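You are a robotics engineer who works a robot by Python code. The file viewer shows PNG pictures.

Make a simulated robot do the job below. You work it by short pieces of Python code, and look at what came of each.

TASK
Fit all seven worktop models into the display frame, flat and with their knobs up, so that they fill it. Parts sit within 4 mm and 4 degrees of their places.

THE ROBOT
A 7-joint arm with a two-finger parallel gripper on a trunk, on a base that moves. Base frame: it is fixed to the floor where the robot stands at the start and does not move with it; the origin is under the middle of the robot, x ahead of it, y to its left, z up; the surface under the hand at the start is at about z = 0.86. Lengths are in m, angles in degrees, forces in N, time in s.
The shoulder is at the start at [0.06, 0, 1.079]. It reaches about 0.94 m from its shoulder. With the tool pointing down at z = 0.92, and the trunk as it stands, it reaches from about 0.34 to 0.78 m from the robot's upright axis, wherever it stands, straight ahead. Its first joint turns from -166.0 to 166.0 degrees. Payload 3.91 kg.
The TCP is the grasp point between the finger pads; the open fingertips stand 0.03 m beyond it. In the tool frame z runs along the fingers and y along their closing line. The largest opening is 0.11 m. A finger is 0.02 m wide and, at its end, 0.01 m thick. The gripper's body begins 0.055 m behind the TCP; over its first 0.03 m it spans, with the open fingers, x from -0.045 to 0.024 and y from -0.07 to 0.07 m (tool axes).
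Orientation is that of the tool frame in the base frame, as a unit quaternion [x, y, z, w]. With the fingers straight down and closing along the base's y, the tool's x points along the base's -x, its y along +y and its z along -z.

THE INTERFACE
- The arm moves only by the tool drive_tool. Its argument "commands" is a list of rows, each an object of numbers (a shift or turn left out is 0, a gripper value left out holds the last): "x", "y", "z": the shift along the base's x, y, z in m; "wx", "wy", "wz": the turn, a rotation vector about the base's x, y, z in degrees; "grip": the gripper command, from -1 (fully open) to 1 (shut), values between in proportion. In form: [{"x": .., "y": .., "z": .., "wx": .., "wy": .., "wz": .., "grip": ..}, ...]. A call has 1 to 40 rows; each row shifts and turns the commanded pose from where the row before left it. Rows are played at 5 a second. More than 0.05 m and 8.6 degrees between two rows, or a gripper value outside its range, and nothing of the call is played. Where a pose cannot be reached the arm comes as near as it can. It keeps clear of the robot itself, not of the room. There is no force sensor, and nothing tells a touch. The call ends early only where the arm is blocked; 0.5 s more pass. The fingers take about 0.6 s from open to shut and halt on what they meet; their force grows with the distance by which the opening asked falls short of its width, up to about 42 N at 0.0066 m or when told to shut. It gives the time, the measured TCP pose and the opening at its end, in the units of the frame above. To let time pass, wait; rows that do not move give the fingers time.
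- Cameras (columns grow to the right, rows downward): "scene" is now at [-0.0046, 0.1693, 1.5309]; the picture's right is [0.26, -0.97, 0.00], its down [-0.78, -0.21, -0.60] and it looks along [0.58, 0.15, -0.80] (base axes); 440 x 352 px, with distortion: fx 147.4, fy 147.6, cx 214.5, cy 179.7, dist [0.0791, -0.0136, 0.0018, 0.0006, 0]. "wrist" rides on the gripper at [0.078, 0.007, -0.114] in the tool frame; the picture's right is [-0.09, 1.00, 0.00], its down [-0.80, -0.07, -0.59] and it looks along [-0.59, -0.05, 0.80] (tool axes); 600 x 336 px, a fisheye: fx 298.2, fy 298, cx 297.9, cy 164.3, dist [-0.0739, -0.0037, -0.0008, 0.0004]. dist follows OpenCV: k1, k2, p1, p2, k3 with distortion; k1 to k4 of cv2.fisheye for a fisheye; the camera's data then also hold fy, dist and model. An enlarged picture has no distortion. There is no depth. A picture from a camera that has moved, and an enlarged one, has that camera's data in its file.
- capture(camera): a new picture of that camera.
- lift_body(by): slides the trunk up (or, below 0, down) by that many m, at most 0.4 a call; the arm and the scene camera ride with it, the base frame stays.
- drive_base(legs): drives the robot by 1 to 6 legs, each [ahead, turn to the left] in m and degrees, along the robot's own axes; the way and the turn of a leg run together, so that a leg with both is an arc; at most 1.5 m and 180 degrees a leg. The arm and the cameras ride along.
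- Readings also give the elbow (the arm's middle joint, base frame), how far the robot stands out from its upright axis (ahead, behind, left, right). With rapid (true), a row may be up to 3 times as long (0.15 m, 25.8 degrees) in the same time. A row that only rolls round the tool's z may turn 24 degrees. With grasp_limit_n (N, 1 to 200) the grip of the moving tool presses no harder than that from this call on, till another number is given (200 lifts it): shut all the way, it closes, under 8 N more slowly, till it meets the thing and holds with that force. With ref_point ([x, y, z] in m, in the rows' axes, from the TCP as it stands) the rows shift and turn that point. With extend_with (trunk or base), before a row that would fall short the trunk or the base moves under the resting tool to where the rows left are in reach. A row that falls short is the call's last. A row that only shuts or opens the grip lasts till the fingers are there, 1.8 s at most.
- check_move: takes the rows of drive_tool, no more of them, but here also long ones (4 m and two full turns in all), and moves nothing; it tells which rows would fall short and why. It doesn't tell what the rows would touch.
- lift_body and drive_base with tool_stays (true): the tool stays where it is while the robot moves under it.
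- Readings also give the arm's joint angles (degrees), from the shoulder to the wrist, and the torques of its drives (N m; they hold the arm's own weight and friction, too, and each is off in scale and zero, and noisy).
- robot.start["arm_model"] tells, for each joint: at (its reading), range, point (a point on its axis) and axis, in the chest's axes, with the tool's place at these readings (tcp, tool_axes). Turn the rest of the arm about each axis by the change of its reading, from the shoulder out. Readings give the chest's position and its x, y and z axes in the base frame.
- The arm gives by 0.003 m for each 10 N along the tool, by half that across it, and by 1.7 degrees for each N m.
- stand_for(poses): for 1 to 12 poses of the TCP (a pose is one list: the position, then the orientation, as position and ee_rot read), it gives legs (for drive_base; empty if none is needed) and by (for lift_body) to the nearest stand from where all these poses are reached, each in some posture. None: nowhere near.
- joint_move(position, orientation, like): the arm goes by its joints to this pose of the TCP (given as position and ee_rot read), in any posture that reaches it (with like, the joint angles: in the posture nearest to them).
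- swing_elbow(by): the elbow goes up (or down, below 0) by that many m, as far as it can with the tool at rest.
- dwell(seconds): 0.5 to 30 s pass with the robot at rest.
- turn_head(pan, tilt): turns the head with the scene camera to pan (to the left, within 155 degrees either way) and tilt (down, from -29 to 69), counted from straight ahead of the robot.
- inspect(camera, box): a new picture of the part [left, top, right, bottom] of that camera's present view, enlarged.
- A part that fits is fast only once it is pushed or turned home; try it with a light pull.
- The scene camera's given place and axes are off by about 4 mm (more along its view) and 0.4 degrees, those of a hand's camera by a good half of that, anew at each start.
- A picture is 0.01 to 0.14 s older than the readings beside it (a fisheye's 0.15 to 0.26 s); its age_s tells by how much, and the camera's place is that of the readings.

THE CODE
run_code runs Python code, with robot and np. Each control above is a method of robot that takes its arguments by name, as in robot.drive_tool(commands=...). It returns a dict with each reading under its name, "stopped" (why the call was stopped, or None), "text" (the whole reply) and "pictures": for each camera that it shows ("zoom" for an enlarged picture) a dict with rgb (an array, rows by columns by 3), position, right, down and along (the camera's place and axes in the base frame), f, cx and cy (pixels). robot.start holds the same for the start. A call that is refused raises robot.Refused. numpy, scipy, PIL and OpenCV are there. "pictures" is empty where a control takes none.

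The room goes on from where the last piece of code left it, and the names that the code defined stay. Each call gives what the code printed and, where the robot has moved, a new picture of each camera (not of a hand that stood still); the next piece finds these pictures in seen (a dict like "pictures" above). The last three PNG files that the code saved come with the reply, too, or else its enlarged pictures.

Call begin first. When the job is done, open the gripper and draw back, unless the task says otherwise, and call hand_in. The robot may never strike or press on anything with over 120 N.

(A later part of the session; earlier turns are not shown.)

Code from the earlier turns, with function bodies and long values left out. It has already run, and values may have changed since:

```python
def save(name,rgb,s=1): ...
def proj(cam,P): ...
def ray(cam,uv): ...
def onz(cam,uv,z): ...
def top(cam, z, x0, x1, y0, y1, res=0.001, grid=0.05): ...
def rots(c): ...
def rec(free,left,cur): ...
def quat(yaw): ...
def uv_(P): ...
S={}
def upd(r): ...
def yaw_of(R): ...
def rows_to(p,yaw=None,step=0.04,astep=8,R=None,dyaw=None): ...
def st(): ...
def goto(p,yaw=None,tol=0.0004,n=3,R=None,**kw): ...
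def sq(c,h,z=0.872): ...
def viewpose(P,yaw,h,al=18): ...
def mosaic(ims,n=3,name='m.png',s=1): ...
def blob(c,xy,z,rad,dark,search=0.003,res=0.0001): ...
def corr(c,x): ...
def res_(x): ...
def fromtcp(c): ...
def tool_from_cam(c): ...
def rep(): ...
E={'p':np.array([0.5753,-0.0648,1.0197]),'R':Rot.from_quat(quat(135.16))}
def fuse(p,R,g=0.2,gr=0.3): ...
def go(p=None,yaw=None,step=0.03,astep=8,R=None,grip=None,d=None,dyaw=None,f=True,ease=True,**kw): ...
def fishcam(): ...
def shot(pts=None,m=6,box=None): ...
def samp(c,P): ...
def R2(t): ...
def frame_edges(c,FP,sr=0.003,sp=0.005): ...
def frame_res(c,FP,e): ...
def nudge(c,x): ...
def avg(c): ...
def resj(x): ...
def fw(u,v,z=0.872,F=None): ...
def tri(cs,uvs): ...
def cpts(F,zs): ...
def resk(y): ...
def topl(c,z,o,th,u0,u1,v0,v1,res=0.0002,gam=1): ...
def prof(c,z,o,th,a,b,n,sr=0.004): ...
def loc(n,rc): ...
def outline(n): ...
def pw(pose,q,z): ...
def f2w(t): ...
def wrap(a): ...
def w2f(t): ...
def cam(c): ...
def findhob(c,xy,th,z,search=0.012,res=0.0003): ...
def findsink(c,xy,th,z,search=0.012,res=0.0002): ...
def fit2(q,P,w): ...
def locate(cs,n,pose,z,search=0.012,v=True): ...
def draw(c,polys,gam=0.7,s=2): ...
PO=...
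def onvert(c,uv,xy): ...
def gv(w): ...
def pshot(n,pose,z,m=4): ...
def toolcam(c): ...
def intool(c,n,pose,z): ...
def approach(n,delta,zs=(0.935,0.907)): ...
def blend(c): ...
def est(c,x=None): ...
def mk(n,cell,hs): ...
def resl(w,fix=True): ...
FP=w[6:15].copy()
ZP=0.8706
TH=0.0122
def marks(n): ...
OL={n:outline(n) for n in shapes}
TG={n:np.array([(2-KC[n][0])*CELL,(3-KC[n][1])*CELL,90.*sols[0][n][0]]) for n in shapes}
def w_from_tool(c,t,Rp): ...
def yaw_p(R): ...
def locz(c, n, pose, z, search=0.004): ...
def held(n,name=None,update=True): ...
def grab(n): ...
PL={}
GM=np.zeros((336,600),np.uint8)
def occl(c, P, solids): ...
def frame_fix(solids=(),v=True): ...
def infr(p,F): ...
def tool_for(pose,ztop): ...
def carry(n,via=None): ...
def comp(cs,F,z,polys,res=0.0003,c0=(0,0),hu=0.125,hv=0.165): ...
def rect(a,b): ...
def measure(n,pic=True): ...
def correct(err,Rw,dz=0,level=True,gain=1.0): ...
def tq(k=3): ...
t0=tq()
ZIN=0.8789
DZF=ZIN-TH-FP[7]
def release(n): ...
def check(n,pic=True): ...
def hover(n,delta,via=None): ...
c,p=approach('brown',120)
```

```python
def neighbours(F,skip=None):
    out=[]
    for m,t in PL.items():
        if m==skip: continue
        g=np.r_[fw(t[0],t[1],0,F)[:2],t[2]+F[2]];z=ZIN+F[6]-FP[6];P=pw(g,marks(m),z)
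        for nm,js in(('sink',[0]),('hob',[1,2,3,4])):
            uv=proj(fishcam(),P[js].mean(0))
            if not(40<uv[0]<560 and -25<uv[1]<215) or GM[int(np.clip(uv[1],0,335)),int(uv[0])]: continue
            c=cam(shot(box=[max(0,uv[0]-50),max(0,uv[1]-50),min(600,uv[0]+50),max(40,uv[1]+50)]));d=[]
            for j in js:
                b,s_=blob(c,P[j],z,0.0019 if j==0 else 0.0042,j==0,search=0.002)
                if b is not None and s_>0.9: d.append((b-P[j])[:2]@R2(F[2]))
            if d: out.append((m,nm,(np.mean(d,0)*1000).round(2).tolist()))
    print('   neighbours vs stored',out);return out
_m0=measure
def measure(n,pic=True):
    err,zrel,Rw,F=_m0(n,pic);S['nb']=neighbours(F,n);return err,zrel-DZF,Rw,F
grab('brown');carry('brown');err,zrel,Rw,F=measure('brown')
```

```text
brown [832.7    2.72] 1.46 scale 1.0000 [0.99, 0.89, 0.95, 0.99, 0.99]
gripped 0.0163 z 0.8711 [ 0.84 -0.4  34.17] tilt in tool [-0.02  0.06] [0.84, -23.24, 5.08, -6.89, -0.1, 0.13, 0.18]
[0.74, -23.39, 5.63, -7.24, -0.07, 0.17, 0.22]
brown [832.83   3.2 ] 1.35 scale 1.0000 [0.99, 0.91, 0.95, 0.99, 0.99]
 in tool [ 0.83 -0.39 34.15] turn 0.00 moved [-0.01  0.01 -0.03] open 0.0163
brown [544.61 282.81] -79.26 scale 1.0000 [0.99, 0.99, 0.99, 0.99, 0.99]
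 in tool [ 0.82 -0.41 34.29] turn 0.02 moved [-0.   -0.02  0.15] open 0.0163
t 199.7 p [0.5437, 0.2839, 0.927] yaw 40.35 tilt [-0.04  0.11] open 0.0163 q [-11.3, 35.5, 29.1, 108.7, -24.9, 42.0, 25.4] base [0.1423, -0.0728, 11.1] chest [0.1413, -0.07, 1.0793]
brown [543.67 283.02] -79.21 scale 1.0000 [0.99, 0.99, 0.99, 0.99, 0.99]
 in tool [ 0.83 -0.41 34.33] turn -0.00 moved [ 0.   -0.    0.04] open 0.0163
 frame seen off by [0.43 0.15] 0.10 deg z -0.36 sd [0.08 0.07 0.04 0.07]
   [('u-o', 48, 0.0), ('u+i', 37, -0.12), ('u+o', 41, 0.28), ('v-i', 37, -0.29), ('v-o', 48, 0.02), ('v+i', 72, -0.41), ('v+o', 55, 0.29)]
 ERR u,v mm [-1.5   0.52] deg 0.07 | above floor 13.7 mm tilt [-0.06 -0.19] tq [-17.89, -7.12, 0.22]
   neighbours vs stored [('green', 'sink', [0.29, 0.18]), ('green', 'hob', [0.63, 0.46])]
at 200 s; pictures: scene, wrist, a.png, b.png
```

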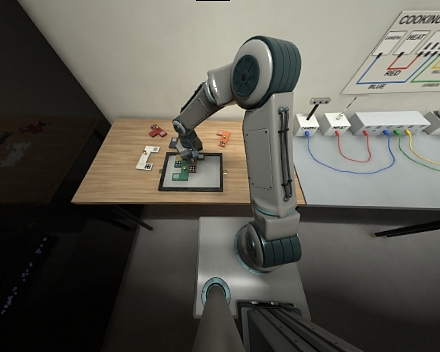

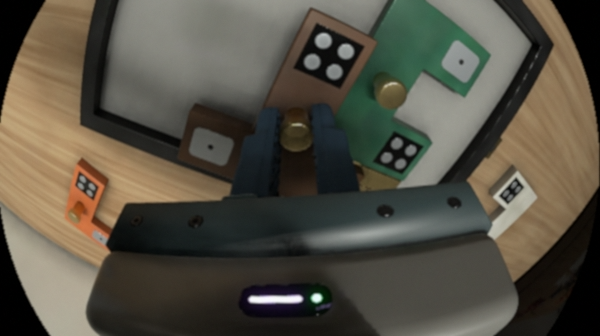

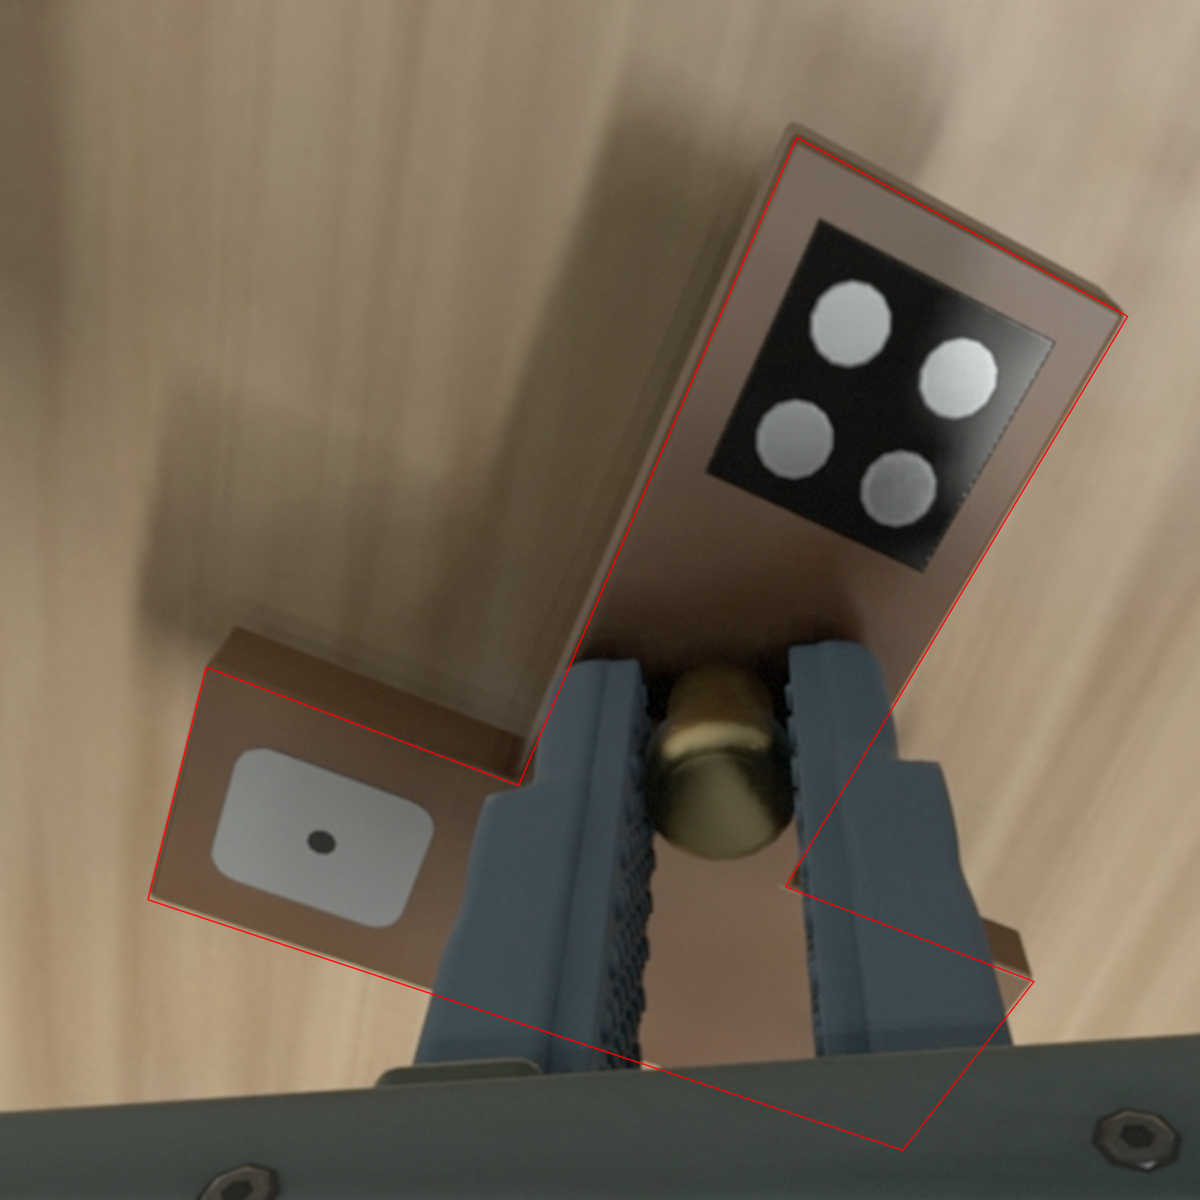

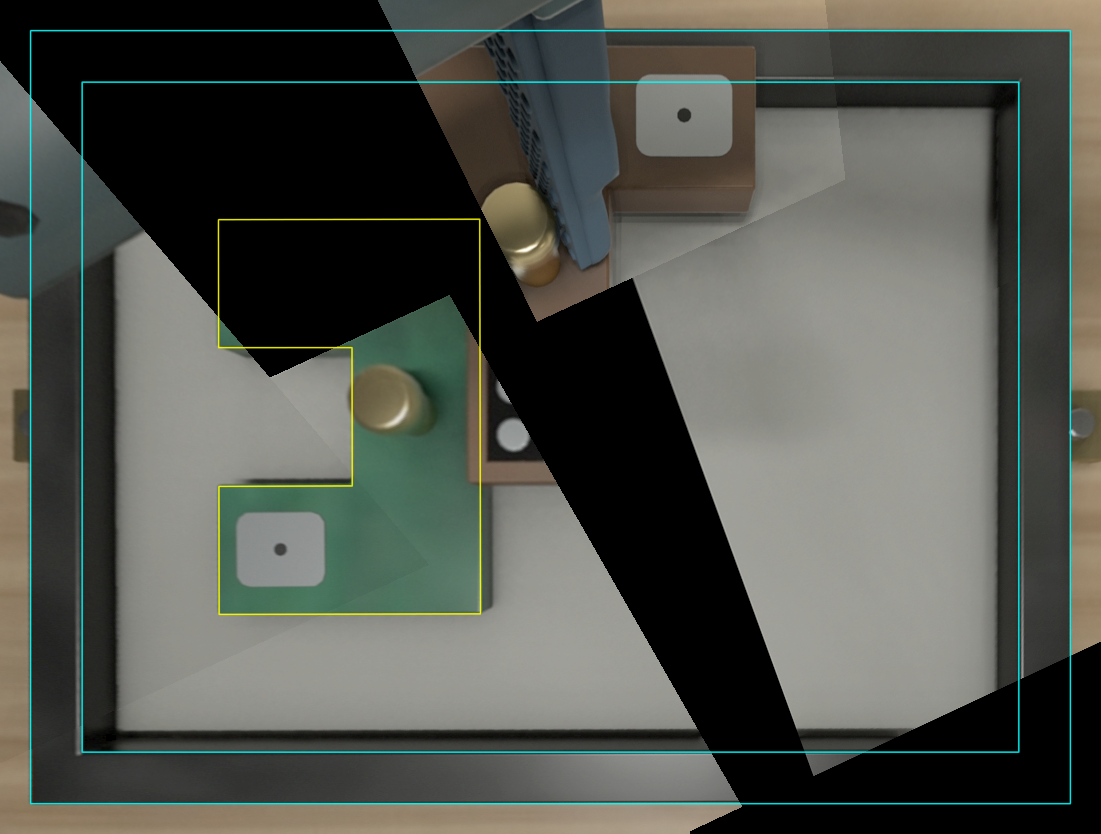

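```python
LOG=[]
def align(n,err,zrel,Rw,zh=0.0155,tol=0.00035,nmax=4):
    for i in range(nmax):
        if np.linalg.norm(err[:2])<tol and abs(err[2])<0.15: break
        correct(err,Rw,dz=(zh-zrel) if abs(zh-zrel)>0.001 else 0,level=np.degrees(np.linalg.norm(Rw.as_matrix()[:2,2]))>0.3,gain=0.9);err,zrel,Rw,F=measure(n)
    LOG.append((S['tiles'],S['EG']))
    return err,zrel,Rw
err,zrel,Rw=align('brown',err,zrel,Rw)
```

```text
brown [544.8  282.28] -79.30 scale 1.0000 [0.99, 0.99, 0.99, 0.99, 0.99]
 in tool [ 0.85 -0.41 34.23] turn 0.01 moved [ 0.03 -0.   -0.1 ] open 0.0163
 frame seen off by [-0.03 -0.61] 0.05 deg z -0.29 sd [0.08 0.07 0.04 0.07]
   [('u-o', 45, -0.01), ('u+i', 38, -0.1), ('u+o', 34, 0.2), ('v-i', 38, -0.38), ('v-o', 46, 0.02), ('v+i', 72, -0.33), ('v+o', 56, 0.23)]
 ERR u,v mm [0.05 0.28] deg 0.03 | above floor 14.4 mm tilt [-0.09 -0.06] tq [-17.95, -6.96, 0.15]
   neighbours vs stored [('green', 'sink', [0.23, 0.46]), ('green', 'hob', [0.47, 0.69])]
at 201 s; pictures: scene, wrist, b.png
```

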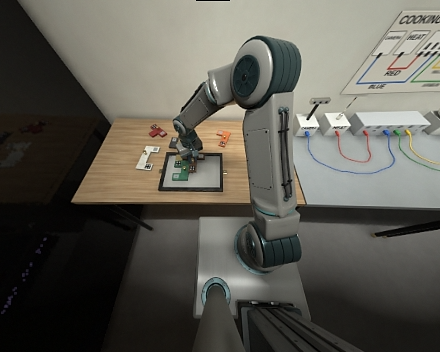

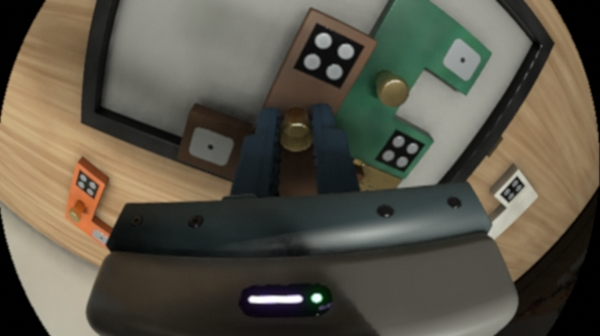

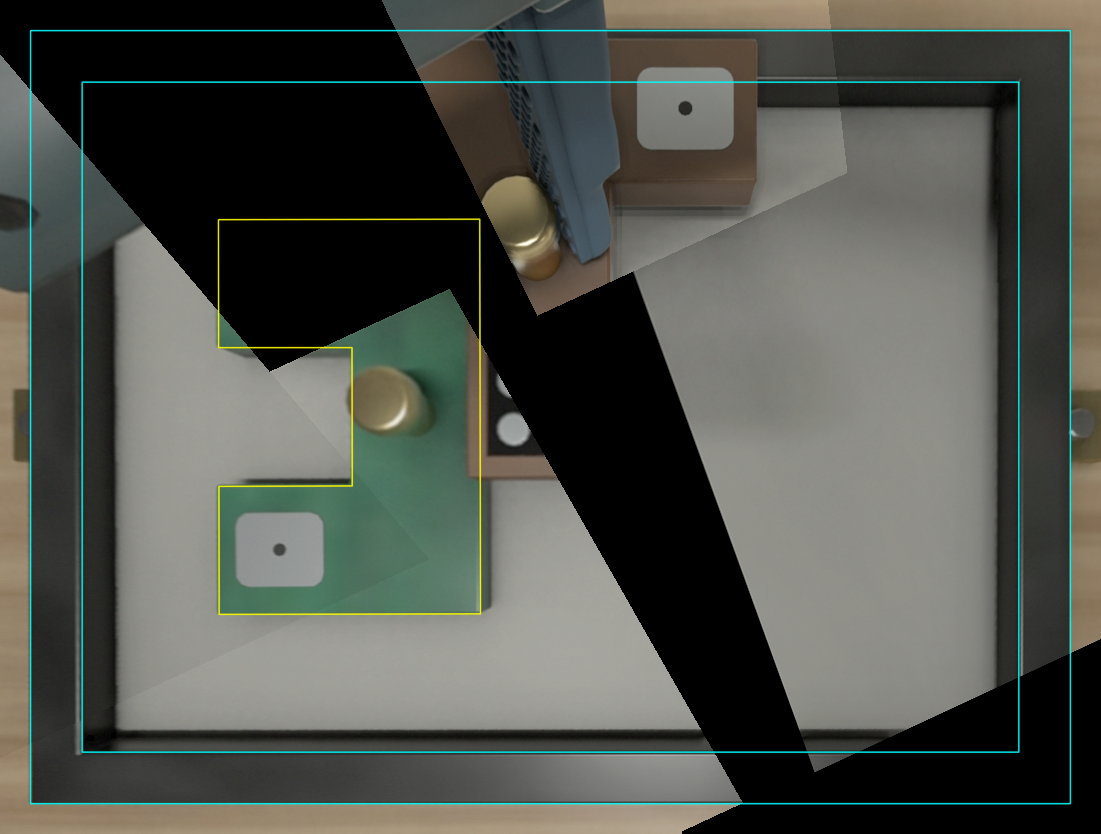

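```python
def insert(n,zrel,zend=0.0025):
    t0=tq(2);S['t0']=t0
    while zrel>zend+1e-5:
        dz=min(0.002 if zrel>0.008 else 0.003,zrel-zend);go(d=[0,0,-dz],step=0.002,f=False);zrel-=dz;t=tq(1)-t0
        print('  z %.1f'%(zrel*1000),t[:6].round(2))
        if t[1]>1.5: print('TOUCH');return False
    go(d=[0,0,0])
    return True
def setdown(n,zrel):
    t0=tq(3)
    if zrel>0.0015: go(d=[0,0,-(zrel-0.001)],f=False);zrel=0.001
    for i in range(5):
        t=tq(2)-t0;print('  z %.1f'%(zrel*1000),t[:6].round(2))
        if t[1]>0.6: break
        go(d=[0,0,-0.0008],f=False);zrel-=0.0008
ok=insert('brown',zrel);err,zrel,Rw,F=measure('brown')
```

```text
z 13.7 [ 0.16  0.12 -0.13  0.2  -0.04  0.04]
  z 11.7 [-0.13 -0.36 -0.07  0.05  0.   -0.02]
  z 9.7 [-0.38 -0.    0.01  0.25  0.01  0.05]
  z 7.7 [ 0.38 -0.22  0.01  0.12 -0.01 -0.01]
  z 4.7 [ 0.01 -0.38  0.26  0.04 -0.04 -0.06]
  z 2.5 [-0.28 -0.57 -0.24  0.17  0.    0.02]
brown [544.86 282.24] -79.31 scale 1.0000 [0.99, 0.99, 0.99, 0.99, 0.99]
 in tool [ 0.84 -0.41 34.33] turn -0.04 moved [-0.01  0.    0.1 ] open 0.0163
 frame seen off by [ 0.74 -0.29] -0.07 deg z -0.49 sd [0.27 0.1  0.09 0.12]
   [('u+i', 33, -0.38), ('u+o', 40, 0.12), ('v-i', 34, -0.3), ('v-o', 46, 0.01), ('v+i', 65, -0.6), ('v+o', 53, 0.21)]
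 ERR u,v mm [-0.71  0.14] deg 0.14 | above floor 1.0 mm tilt [-0.05 -0.05] tq [-17.97, -6.67, 0.2]
   neighbours vs stored [('green', 'sink', [-0.45, 0.35]), ('green', 'hob', [-0.16, 0.68])]
at 212 s; pictures: scene, wrist, b.png
```

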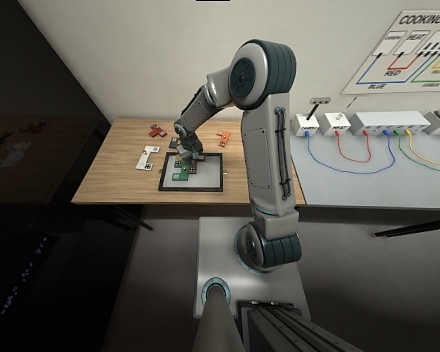

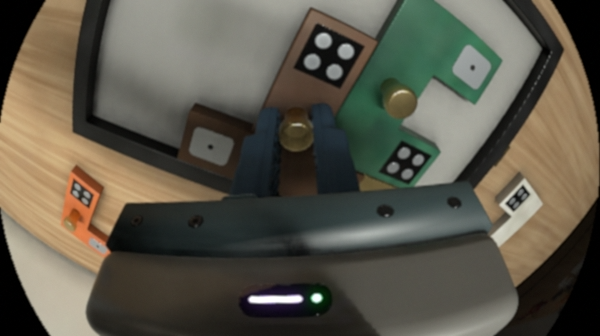

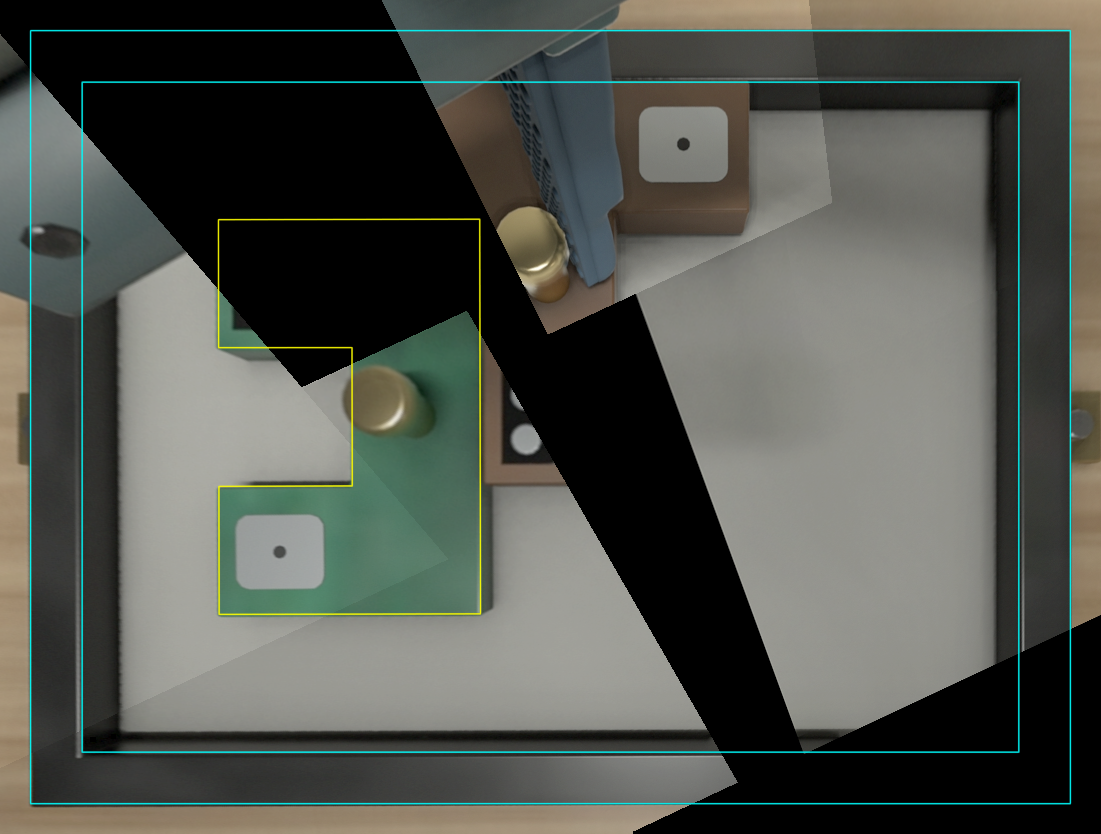

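```python
setdown('brown',zrel);release('brown');LOG.append((S['tiles'],S['EG']))
```

```text
z 1.0 [ 0.18  0.09  0.01  0.24  0.02 -0.03]
  z 0.2 [ 0.19  0.04 -0.11  0.01  0.04 -0.  ]
  z -0.6 [ 0.02  0.14  0.02  0.1   0.   -0.03]
  z -1.4 [-0.28  1.52 -0.11  0.7   0.06 -0.02]
 frame seen off by [ 0.43 -0.55] 0.05 deg z -0.92 sd [0.07 0.07 0.03 0.06]
   [('u-o', 57, 0.0), ('u+i', 47, -0.1), ('u+o', 51, 0.2), ('v-i', 41, -0.29), ('v-o', 50, 0.01), ('v+i', 79, -0.2), ('v+o', 61, 0.2)]
brown [545.39 282.68] 280.69 scale 1.0025 [0.99, 0.99, 0.99, 0.99, 0.99]
 PLACED brown [0.25 0.58] 0.02 deg open 0.0342
at 226 s; pictures: scene, wrist, b.png
```

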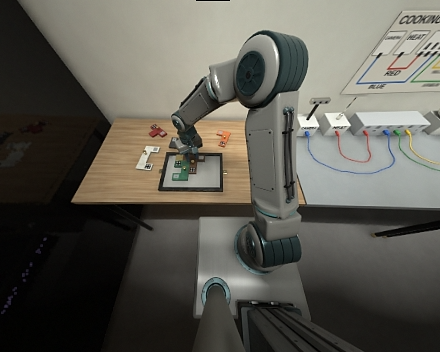

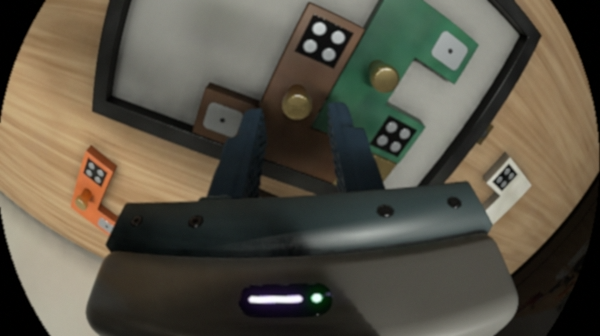

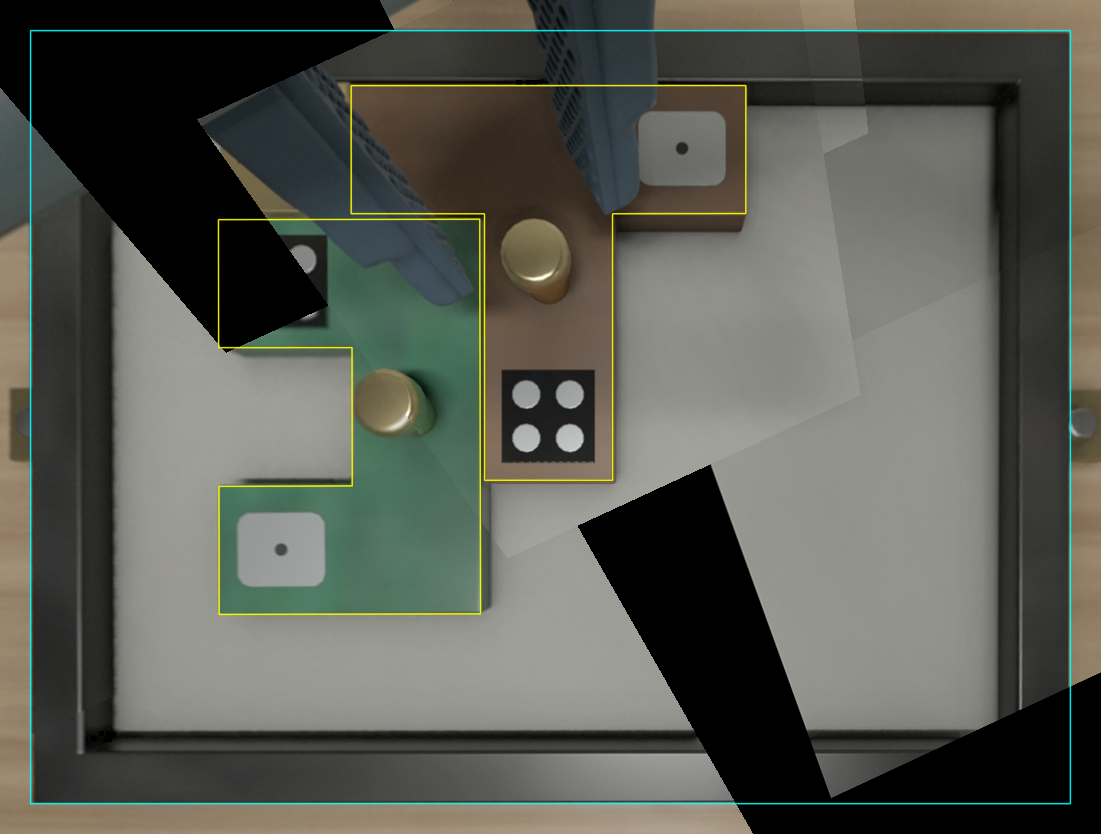

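```python
hover('blue',-45)
c,p=approach('blue',-45);st()
save('b.png',draw(cam(c),[(pw(p,OL['blue'],ZP),(255,0,0))],s=1))
```

```text
blue [ 589.21 -115.94] -0.99 scale 1.0004 [0.99, 0.99, 1.0, 0.99, 1.0]
t 231.0 p [0.5885, -0.1158, 0.9859] yaw -46.05 tilt [-0.02  0.26] open 0.0362 q [26.2, 15.8, 7.6, 124.4, -2.8, 40.1, 40.2] base [0.1423, -0.0728, 11.1] chest [0.1413, -0.0701, 1.0789]
blue [ 589.22 -115.97] -0.96 scale 1.0009 [0.99, 0.99, 0.99, 0.99, 0.99]
knob foot in tool [-0.4 -0.6 64. ] est [ 589.5 -115.4  934.8]
blue [ 589.43 -115.68] -0.98 scale 0.9998 [0.99, 0.99, 0.99, 0.99, 0.99]
knob foot in tool [-1.1  0.4 36.3] est [ 588.9 -115.6  906.9]
t 234.4 p [0.5876, -0.1144, 0.9067] yaw -46.01 tilt [-0.09 -0.21] open 0.0362 q [23.7, 25.5, 5.2, 127.2, -5.3, 27.5, 42.8] base [0.1423, -0.0728, 11.1] chest [0.1413, -0.0701, 1.0789]
at 234 s; pictures: scene, wrist, a.png, b.png
```

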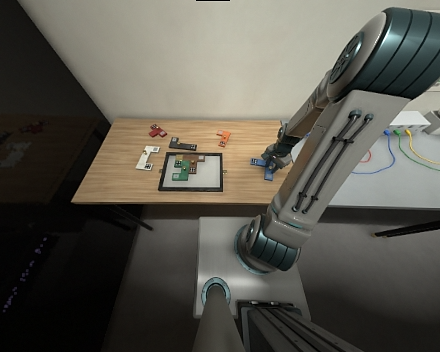

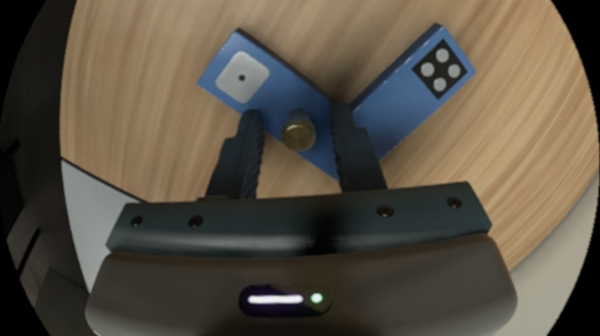

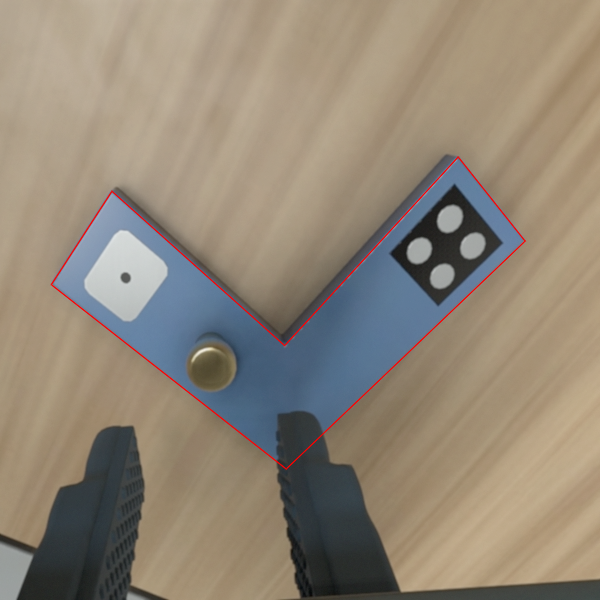

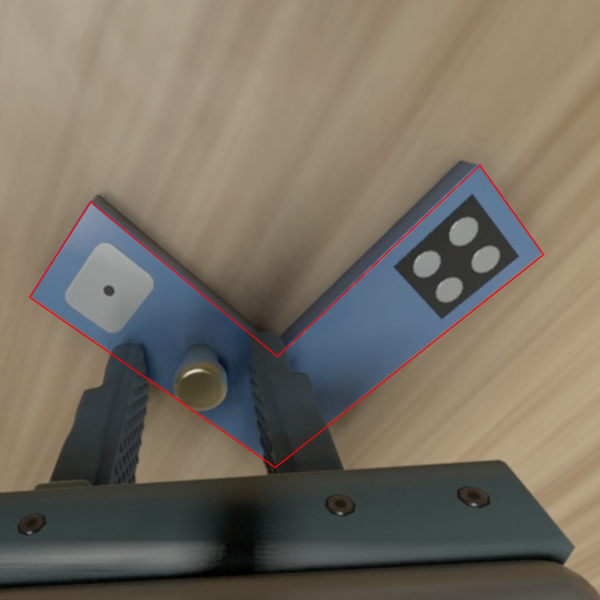

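```python
grab('blue');carry('blue',via=50);err,zrel,Rw,F=measure('blue');err,zrel,Rw=align('blue',err,zrel,Rw)
```

```text
blue [ 588.36 -115.64] -1.10 scale 1.0000 [0.99, 0.99, 0.99, 0.99, 0.99]
gripped 0.0169 z 0.8707 [ 0.75 -0.45 34.7 ] tilt in tool [ 0.19 -0.11] [0.07, -13.98, 0.41, -5.92, -0.14, 0.43, 0.24]
[0.71, -14.31, 0.43, -6.89, -0.03, 0.11, 0.22]
blue [ 589.17 -116.55] -1.05 scale 1.0000 [0.99, 0.99, 0.99, 0.99, 0.99]
 in tool [ 0.74 -0.45 34.79] turn 0.03 moved [-0.01 -0.01  0.09] open 0.0169
blue [472.82 228.72] -169.52 scale 1.0000 [1.0, 0.99, 0.99, 1.0, 1.0]
 in tool [ 0.72 -0.47 34.82] turn 0.01 moved [-0.03 -0.02  0.03] open 0.0169
t 254.2 p [0.4724, 0.229, 0.931] yaw 145.56 tilt [ 0.19 -0.18] open 0.0169 q [3.8, 31.0, 47.3, 126.2, -38.5, 38.1, -63.5] base [0.1423, -0.0728, 11.1] chest [0.1414, -0.0699, 1.0798]
blue [473.35 228.55] -169.65 scale 1.0000 [0.99, 1.0, 1.0, 1.0, 1.0]
 in tool [ 0.8  -0.44 34.55] turn -0.08 moved [ 0.08  0.03 -0.27] open 0.0169
 frame seen off by [0.83 0.82] -0.05 deg z 0.17 sd [0.27 0.17 0.06 0.38]
   [('u+i', 23, -0.3), ('u+o', 103, 0.02), ('v-o', 32, 0.02)]
 ERR u,v mm [-1.14 -0.61] deg -0.22 | above floor 15.0 mm tilt [-0.1   0.17] tq [-14.34, -6.2, 0.23]
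   neighbours vs stored [('green', 'hob', [0.04, 0.57]), ('brown', 'sink', [-0.17, 0.38]), ('brown', 'hob', [-0.23, 0.49])]
blue [474.02 228.55] -169.13 scale 1.0000 [0.99, 1.0, 1.0, 1.0, 1.0]
 in tool [ 0.86 -0.42 34.56] turn -0.06 moved [0.06 0.02 0.  ] open 0.0169
 frame seen off by [0.92 0.35] 0.01 deg z 0.23 sd [0.11 0.16 0.06 0.16]
   [('u-o', 36, 0.05), ('u+i', 23, -0.4), ('u+o', 102, 0.0), ('v-o', 33, 0.02)]
 ERR u,v mm [-0.53 -0.22] deg 0.24 | above floor 14.4 mm tilt [0.31 0.13] tq [-13.93, -6.2, 0.2]
   neighbours vs stored [('green', 'hob', [-0.08, 0.84]), ('brown', 'sink', [-0.23, 0.47]), ('brown', 'hob', [-0.33, 0.57])]
blue [473.76 229.34] -169.48 scale 1.0000 [1.0, 1.0, 0.99, 1.0, 1.0]
 in tool [ 0.72 -0.49 34.8 ] turn 0.15 moved [-0.13 -0.07  0.25] open 0.0169
 frame seen off by [0.55 0.7 ] 0.01 deg z 0.24 sd [0.1  0.15 0.06 0.16]
   [('u-o', 32, 0.11), ('u+i', 23, -0.31), ('u+o', 104, 0.0), ('v-o', 33, 0.02)]
 ERR u,v mm [-0.34  0.2 ] deg -0.11 | above floor 14.2 mm tilt [-0.25 -0.06] tq [-14.09, -6.26, 0.25]
   neighbours vs stored [('green', 'hob', [0.05, 0.61]), ('brown', 'sink', [-0.21, 0.4]), ('brown', 'hob', [-0.24, 0.45])]
blue [474.19 228.68] -169.46 scale 1.0000 [1.0, 1.0, 0.99, 1.0, 1.0]
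 in tool [ 0.72 -0.49 34.8 ] turn -0.00 moved [-0.    0.01 -0.  ] open 0.0169
 frame seen off by [0.45 0.84] 0.03 deg z -0.23 sd [0.1  0.16 0.05 0.14]
   [('u-o', 35, -0.0), ('u+i', 22, -0.37), ('u+o', 104, 0.01), ('v-o', 32, 0.01)]
 ERR u,v mm [ 0.01 -0.67] deg -0.12 | above floor 14.3 mm tilt [-0.21 -0.05] tq [-13.97, -6.16, 0.24]
   neighbours vs stored [('green', 'hob', [0.05, 0.57]), ('brown', 'sink', [-0.18, 0.35]), ('brown', 'hob', [-0.14, 0.41])]
blue [473.77 229.08] -169.54 scale 1.0000 [0.99, 1.0, 1.0, 1.0, 1.0]
 in tool [ 0.74 -0.48 34.72] turn -0.02 moved [ 0.02  0.01 -0.08] open 0.0169
 frame seen off by [-0.02 -0.01] 0.03 deg z -0.20 sd [0.09 0.15 0.05 0.14]
   [('u-o', 36, -0.12), ('u+i', 23, -0.3), ('u+o', 104, 0.01), ('v-o', 33, 0.01)]
 ERR u,v mm [0.31 0.55] deg -0.18 | above floor 14.4 mm tilt [-0.23  0.03] tq [-13.99, -6.52, 0.2]
   neighbours vs stored [('green', 'hob', [0.2, 0.19]), ('brown', 'sink', [-0.2, 0.21]), ('brown', 'hob', [-0.11, 0.3])]
at 258 s; pictures: scene, wrist, a.png, b.png
```

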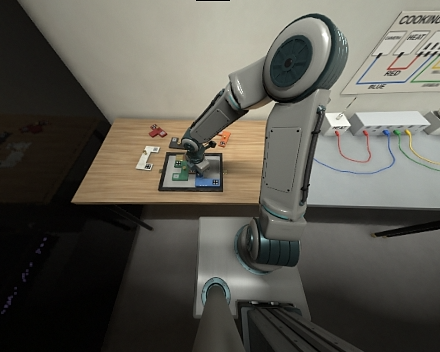

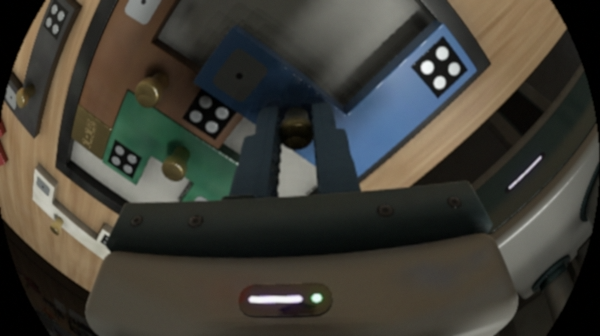

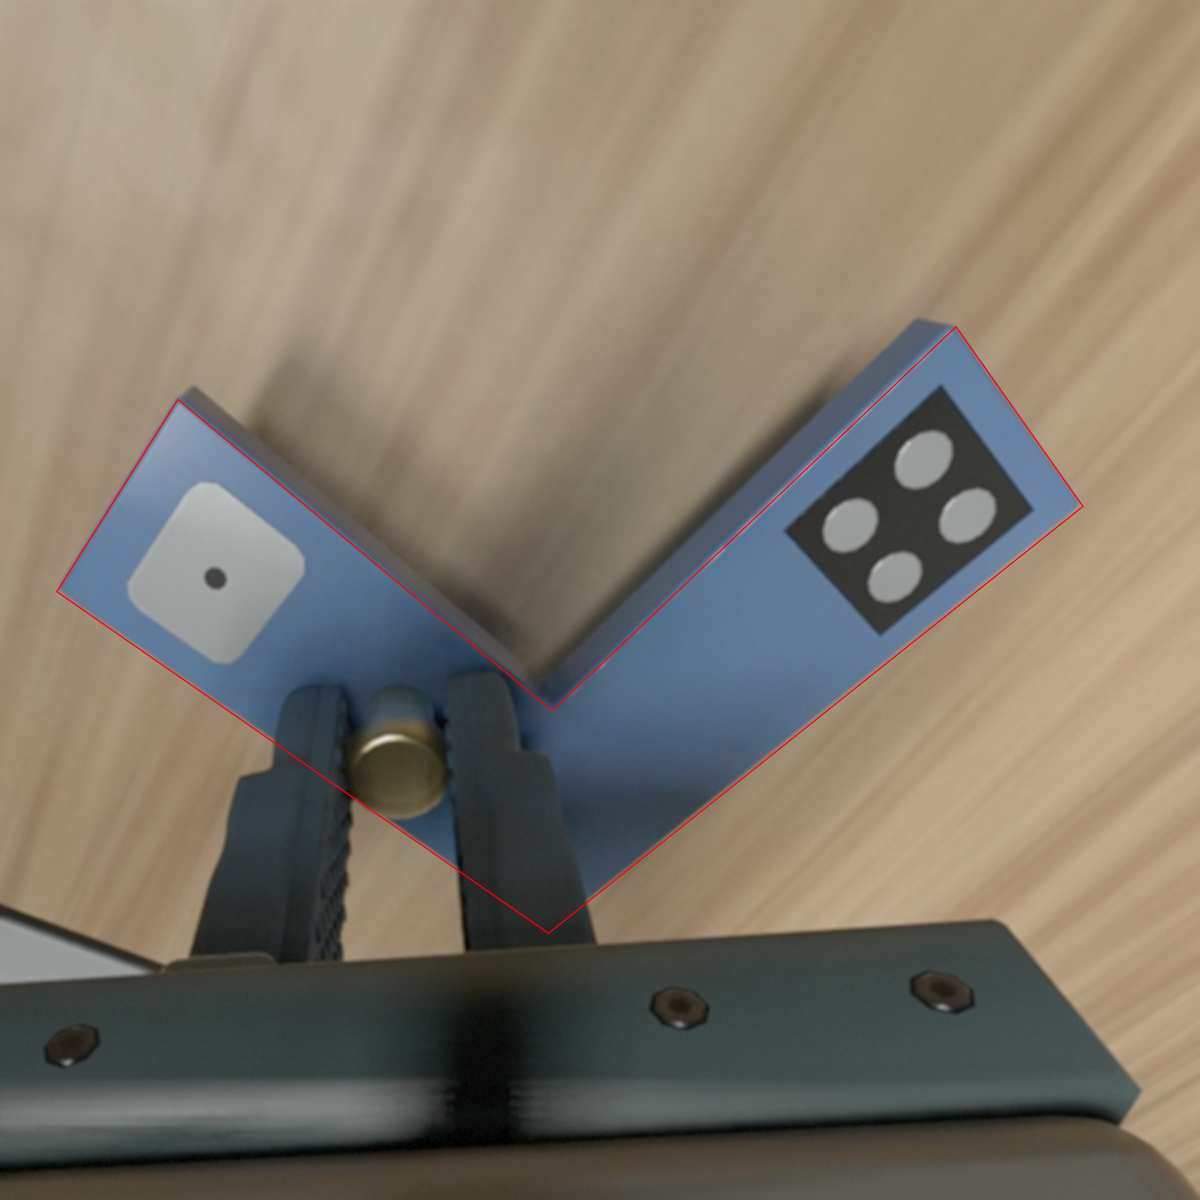

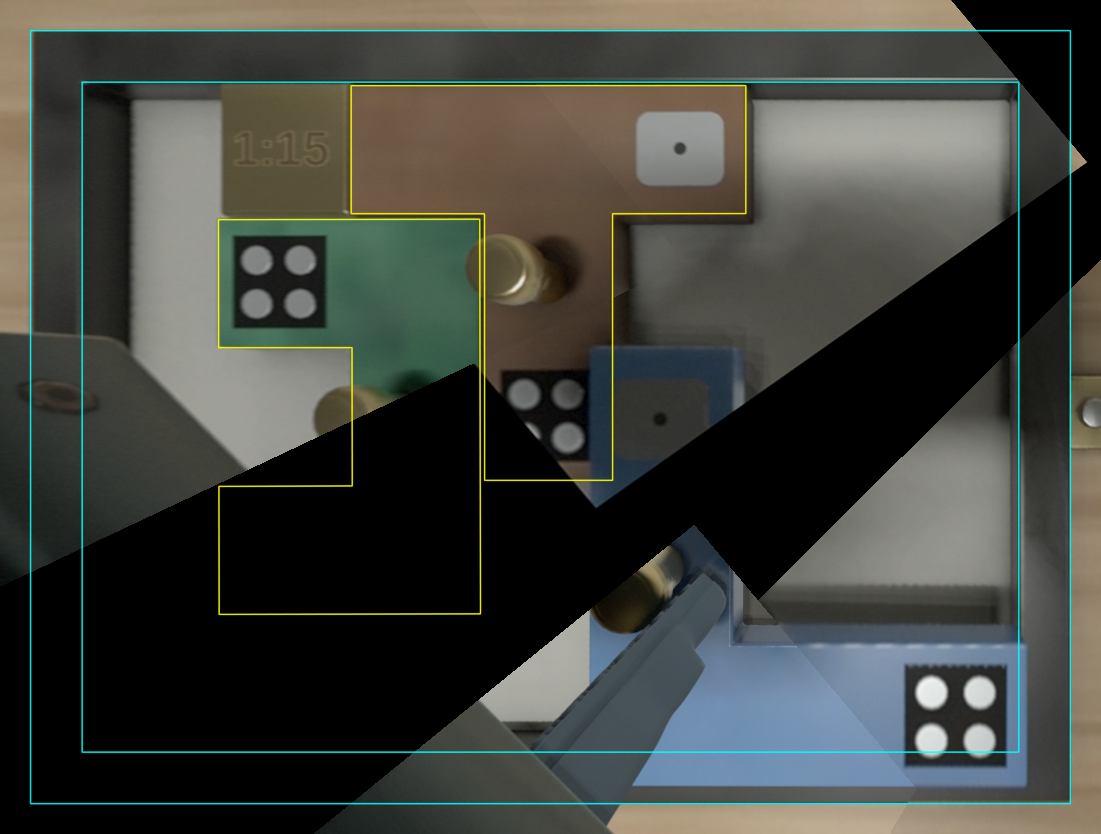

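```python
correct(err,Rw,level=False,gain=0.45)
ok=insert('blue',zrel);err,zrel,Rw,F=measure('blue')
```

```text
z 13.8 [-0.07  0.05  0.24 -0.04  0.04  0.02]
  z 11.8 [-0.19  0.1  -0.03  0.08  0.05 -0.06]
  z 9.8 [-0.22 -0.42 -0.06 -0.11  0.05  0.01]
  z 7.8 [ 0.02 -0.16  0.09  0.29  0.05 -0.02]
  z 4.8 [-0.31 -0.13  0.18  0.23  0.   -0.01]
  z 2.5 [ 0.08 -0.39  0.07  0.21  0.   -0.02]
blue [474.42 229.01] -169.03 scale 1.0000 [0.99, 0.99, 0.99, 1.0, 1.0]
 in tool [ 0.66 -0.52 34.89] turn 0.07 moved [-0.08 -0.04  0.17] open 0.0169
 frame seen off by [0.67 0.39] -0.03 deg z 0.22 sd [0.08 0.15 0.06 0.13]
   [('u-o', 51, -0.0), ('u+i', 20, -0.49), ('u+o', 96, 0.03), ('v-o', 41, 0.0)]
 ERR u,v mm [0.21 0.05] deg 0.38 | above floor 0.5 mm tilt [-0.31 -0.09] tq [-14.5, -5.94, 0.2]
   neighbours vs stored [('green', 'hob', [0.13, 0.42]), ('brown', 'sink', [-0.24, 0.29]), ('brown', 'hob', [-0.24, 0.43])]
at 271 s; pictures: scene, wrist, b.png
```

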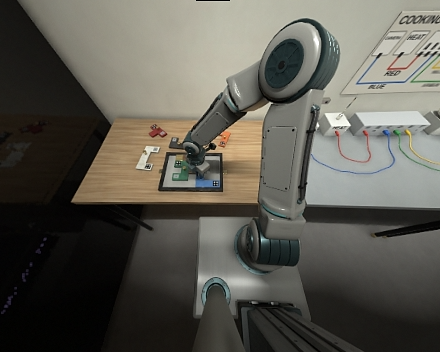

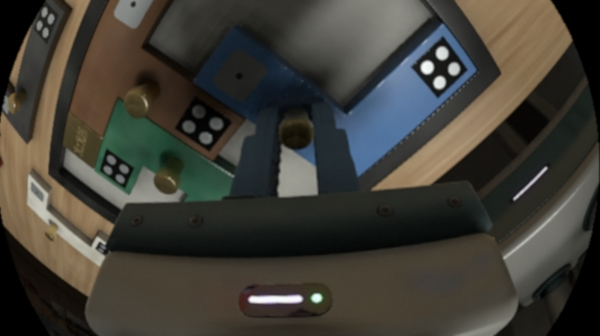

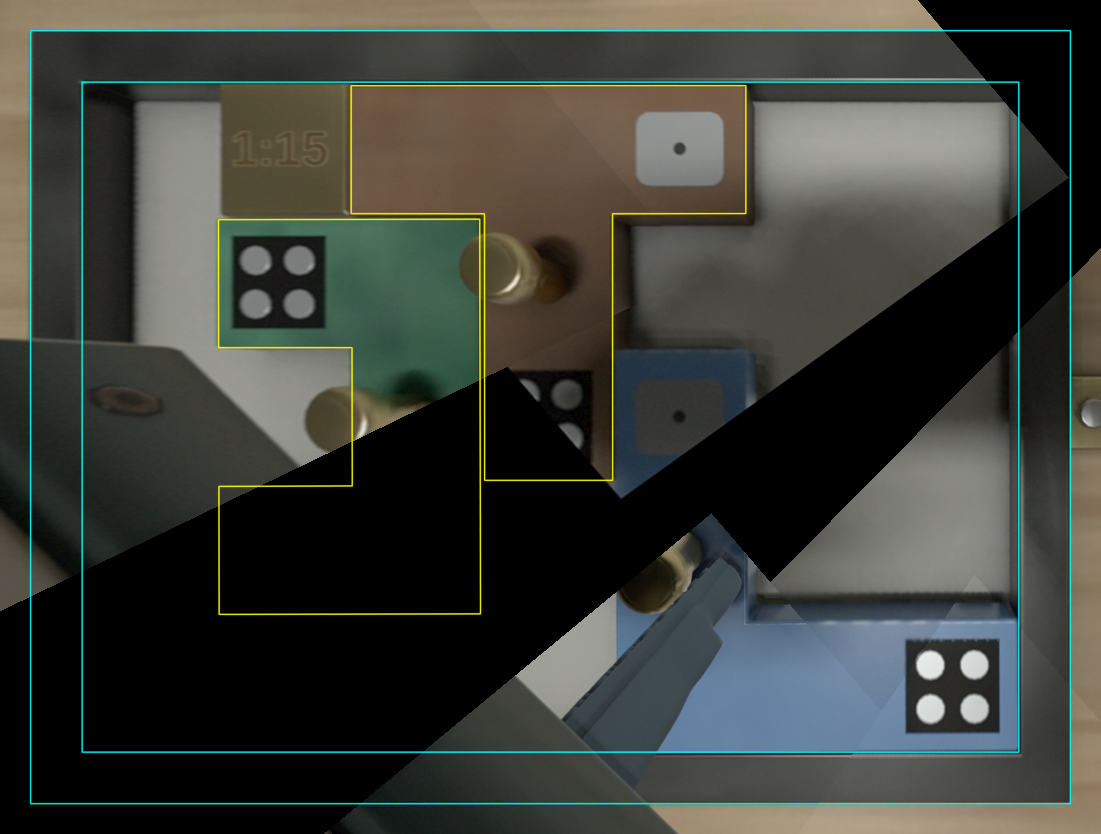

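```python
def trim(n,err,zrel,Rw,nmax=4,tol=0.0005):
    for i in range(nmax):
        dev=np.abs(pw(TG[n]+err,OL[n],0)-pw(TG[n],OL[n],0)).max();print(' worst corner %.2f mm'%(dev*1000))
        if dev<tol: break
        correct(err,Rw,level=False,gain=0.55);err,zrel,Rw,F=measure(n,False)
    return err,zrel,Rw
err,zrel,Rw=trim('blue',err,zrel,Rw)
setdown('blue',zrel);release('blue');LOG.append((S['tiles'],S['EG']))
```

```text
worst corner 0.86 mm
blue [474.29 228.55] -168.95 scale 1.0000 [0.99, 1.0, 0.99, 1.0, 1.0]
 in tool [ 0.67 -0.52 34.86] turn -0.01 moved [ 0.01  0.   -0.03] open 0.0169
 frame seen off by [ 1.14 -0.07] 0.09 deg z -0.03 sd [0.08 0.14 0.06 0.13]
   [('u-o', 51, -0.02), ('u+i', 19, -0.48), ('u+o', 97, 0.02), ('v-o', 41, 0.0)]
 ERR u,v mm [-0.45  0.23] deg 0.34 | above floor 0.6 mm tilt [-0.31 -0.05] tq [-14.4, -6.18, 0.25]
   neighbours vs stored [('green', 'hob', [0.15, 0.21]), ('brown', 'sink', [-0.18, 0.19]), ('brown', 'hob', [-0.11, 0.34])]
 worst corner 0.59 mm
blue [474.13 229.16] -169.64 scale 1.0000 [0.99, 1.0, 0.99, 1.0, 1.0]
 in tool [ 0.77 -0.49 34.82] turn -0.10 moved [ 0.09  0.03 -0.04] open 0.0169
 frame seen off by [-0.15  0.14] 0.00 deg z 0.09 sd [0.08 0.15 0.06 0.13]
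   [('u-o', 51, 0.0), ('u+i', 20, -0.44), ('u+o', 97, 0.02), ('v-o', 41, -0.0)]
 ERR u,v mm [0.79 0.36] deg -0.27 | above floor 0.8 mm tilt [ 0.15 -0.04] tq [-14.54, -5.69, 0.19]
   neighbours vs stored [('green', 'hob', [0.16, 0.28]), ('brown', 'sink', [-0.2, 0.23]), ('brown', 'hob', [-0.11, 0.38])]
 worst corner 0.88 mm
blue [474.4  228.51] -169.56 scale 1.0000 [1.0, 1.0, 0.99, 1.0, 1.0]
 in tool [ 0.72 -0.5  34.97] turn 0.04 moved [-0.04 -0.02  0.15] open 0.0169
 frame seen off by [1.   0.36] -0.05 deg z 0.21 sd [0.09 0.15 0.06 0.14]
   [('u-o', 52, -0.0), ('u+i', 19, -0.52), ('u+o', 97, 0.0), ('v-o', 40, 0.01)]
 ERR u,v mm [-0.21 -0.36] deg -0.13 | above floor 1.0 mm tilt [ 0.14 -0.17] tq [-14.18, -6.15, 0.23]
   neighbours vs stored [('green', 'hob', [-0.01, 0.84]), ('brown', 'sink', [-0.3, 0.37]), ('brown', 'hob', [-0.34, 0.52])]
 worst corner 0.49 mm
  z 1.0 [-0.19  0.   -0.07  0.05  0.03  0.01]
  z 0.2 [-0.07 -0.15 -0.13  0.03  0.03  0.02]
  z -0.6 [-0.05  0.03 -0.08  0.25 -0.02  0.01]
  z -1.4 [ 0.4   0.62 -0.16  0.23  0.02 -0.1 ]
 frame seen off by [0.49 0.24] -0.16 deg z -0.21 sd [0.07 0.12 0.04 0.1 ]
   [('u-o', 62, 0.09), ('u+i', 27, -0.1), ('u+o', 112, 0.1), ('v-o', 37, -0.09), ('v+i', 24, -0.21)]
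blue [474.33 228.42] 190.32 scale 1.0018 [0.99, 0.99, 0.99, 1.0, 1.0]
 PLACED blue [ 0.31 -0.49] -0.14 deg open 0.0335
at 288 s; pictures: scene, wrist, b.png
```

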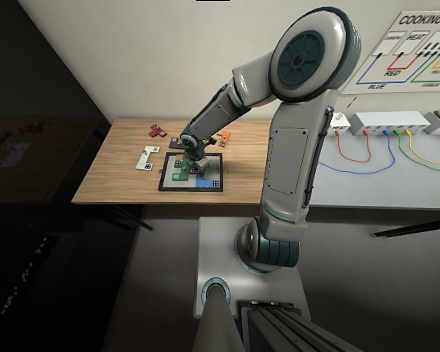

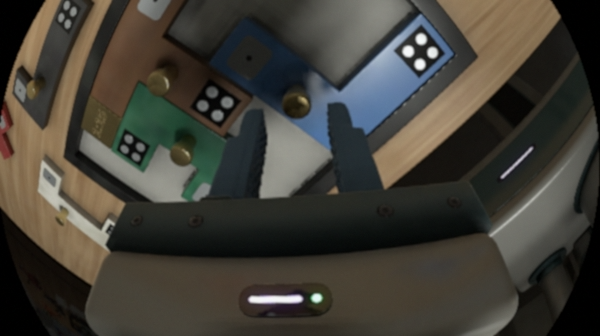

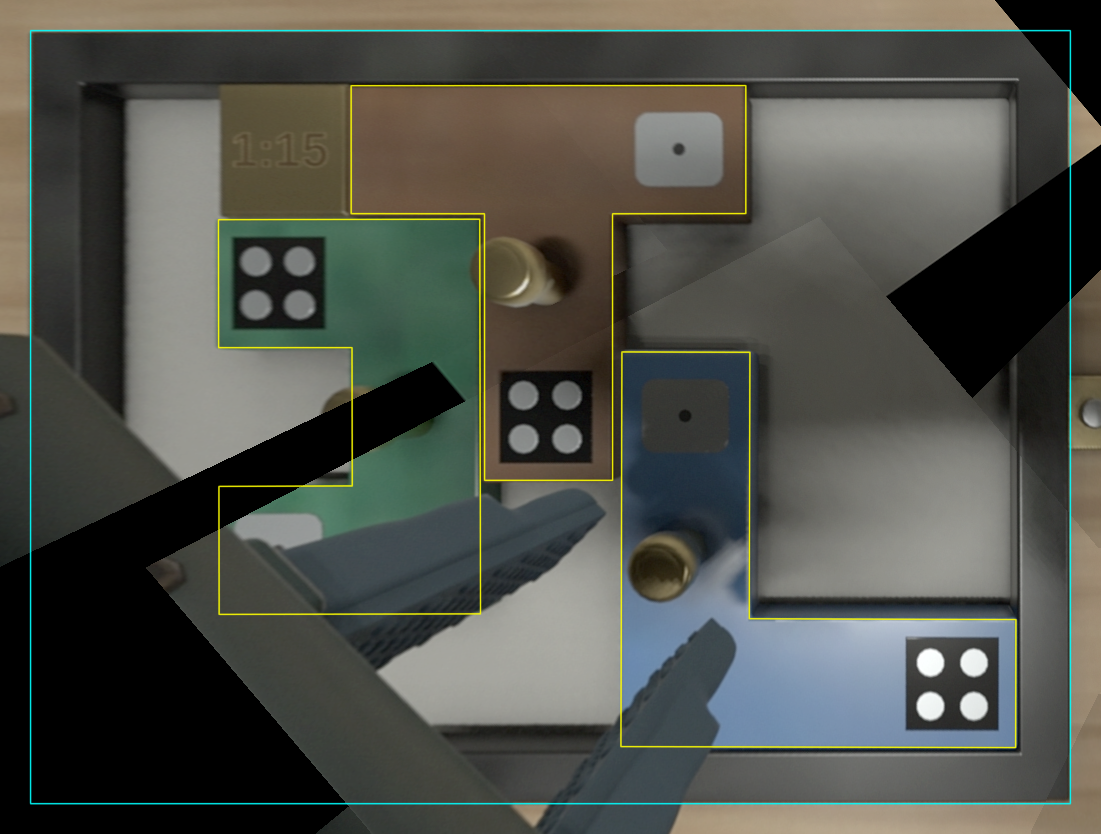

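```python
hover('orange',-63,via=35)
c,p=approach('orange',-63);st()
save('b.png',draw(cam(c),[(pw(p,OL['orange'],ZP),(0,255,255))],s=1))
```

```text
orange [767.17 150.66] -8.75 scale 1.0003 [0.99, 0.99, 0.99, 1.0, 1.0]
t 297.9 p [0.7699, 0.1468, 0.9847] yaw -70.94 tilt [0.07 0.09] open 0.0362 q [-10.9, 42.2, -3.3, 78.4, 2.7, 59.4, 89.1] base [0.1423, -0.0728, 11.1] chest [0.1413, -0.07, 1.0792]
orange [766.8  149.78] -8.82 scale 1.0030 [0.99, 0.95, 0.97, 0.99, 0.99]
knob foot in tool [-0.4 -0.9 64.7] est [767.3 150.6 935.2]
orange [766.99 149.94] -8.89 scale 1.0021 [0.99, 0.99, 0.86, 0.99, 0.99]
knob foot in tool [-0.5 -0.4 36.2] est [766.9 150.2 906.9]
t 301.4 p [0.7671, 0.1503, 0.9068] yaw -71.52 tilt [-0.03  0.16] open 0.0362 q [-11.5, 48.3, -3.5, 80.9, 3.4, 50.8, 89.5] base [0.1423, -0.0728, 11.1] chest [0.1413, -0.07, 1.0792]
at 301 s; pictures: scene, wrist, a.png, b.png
```

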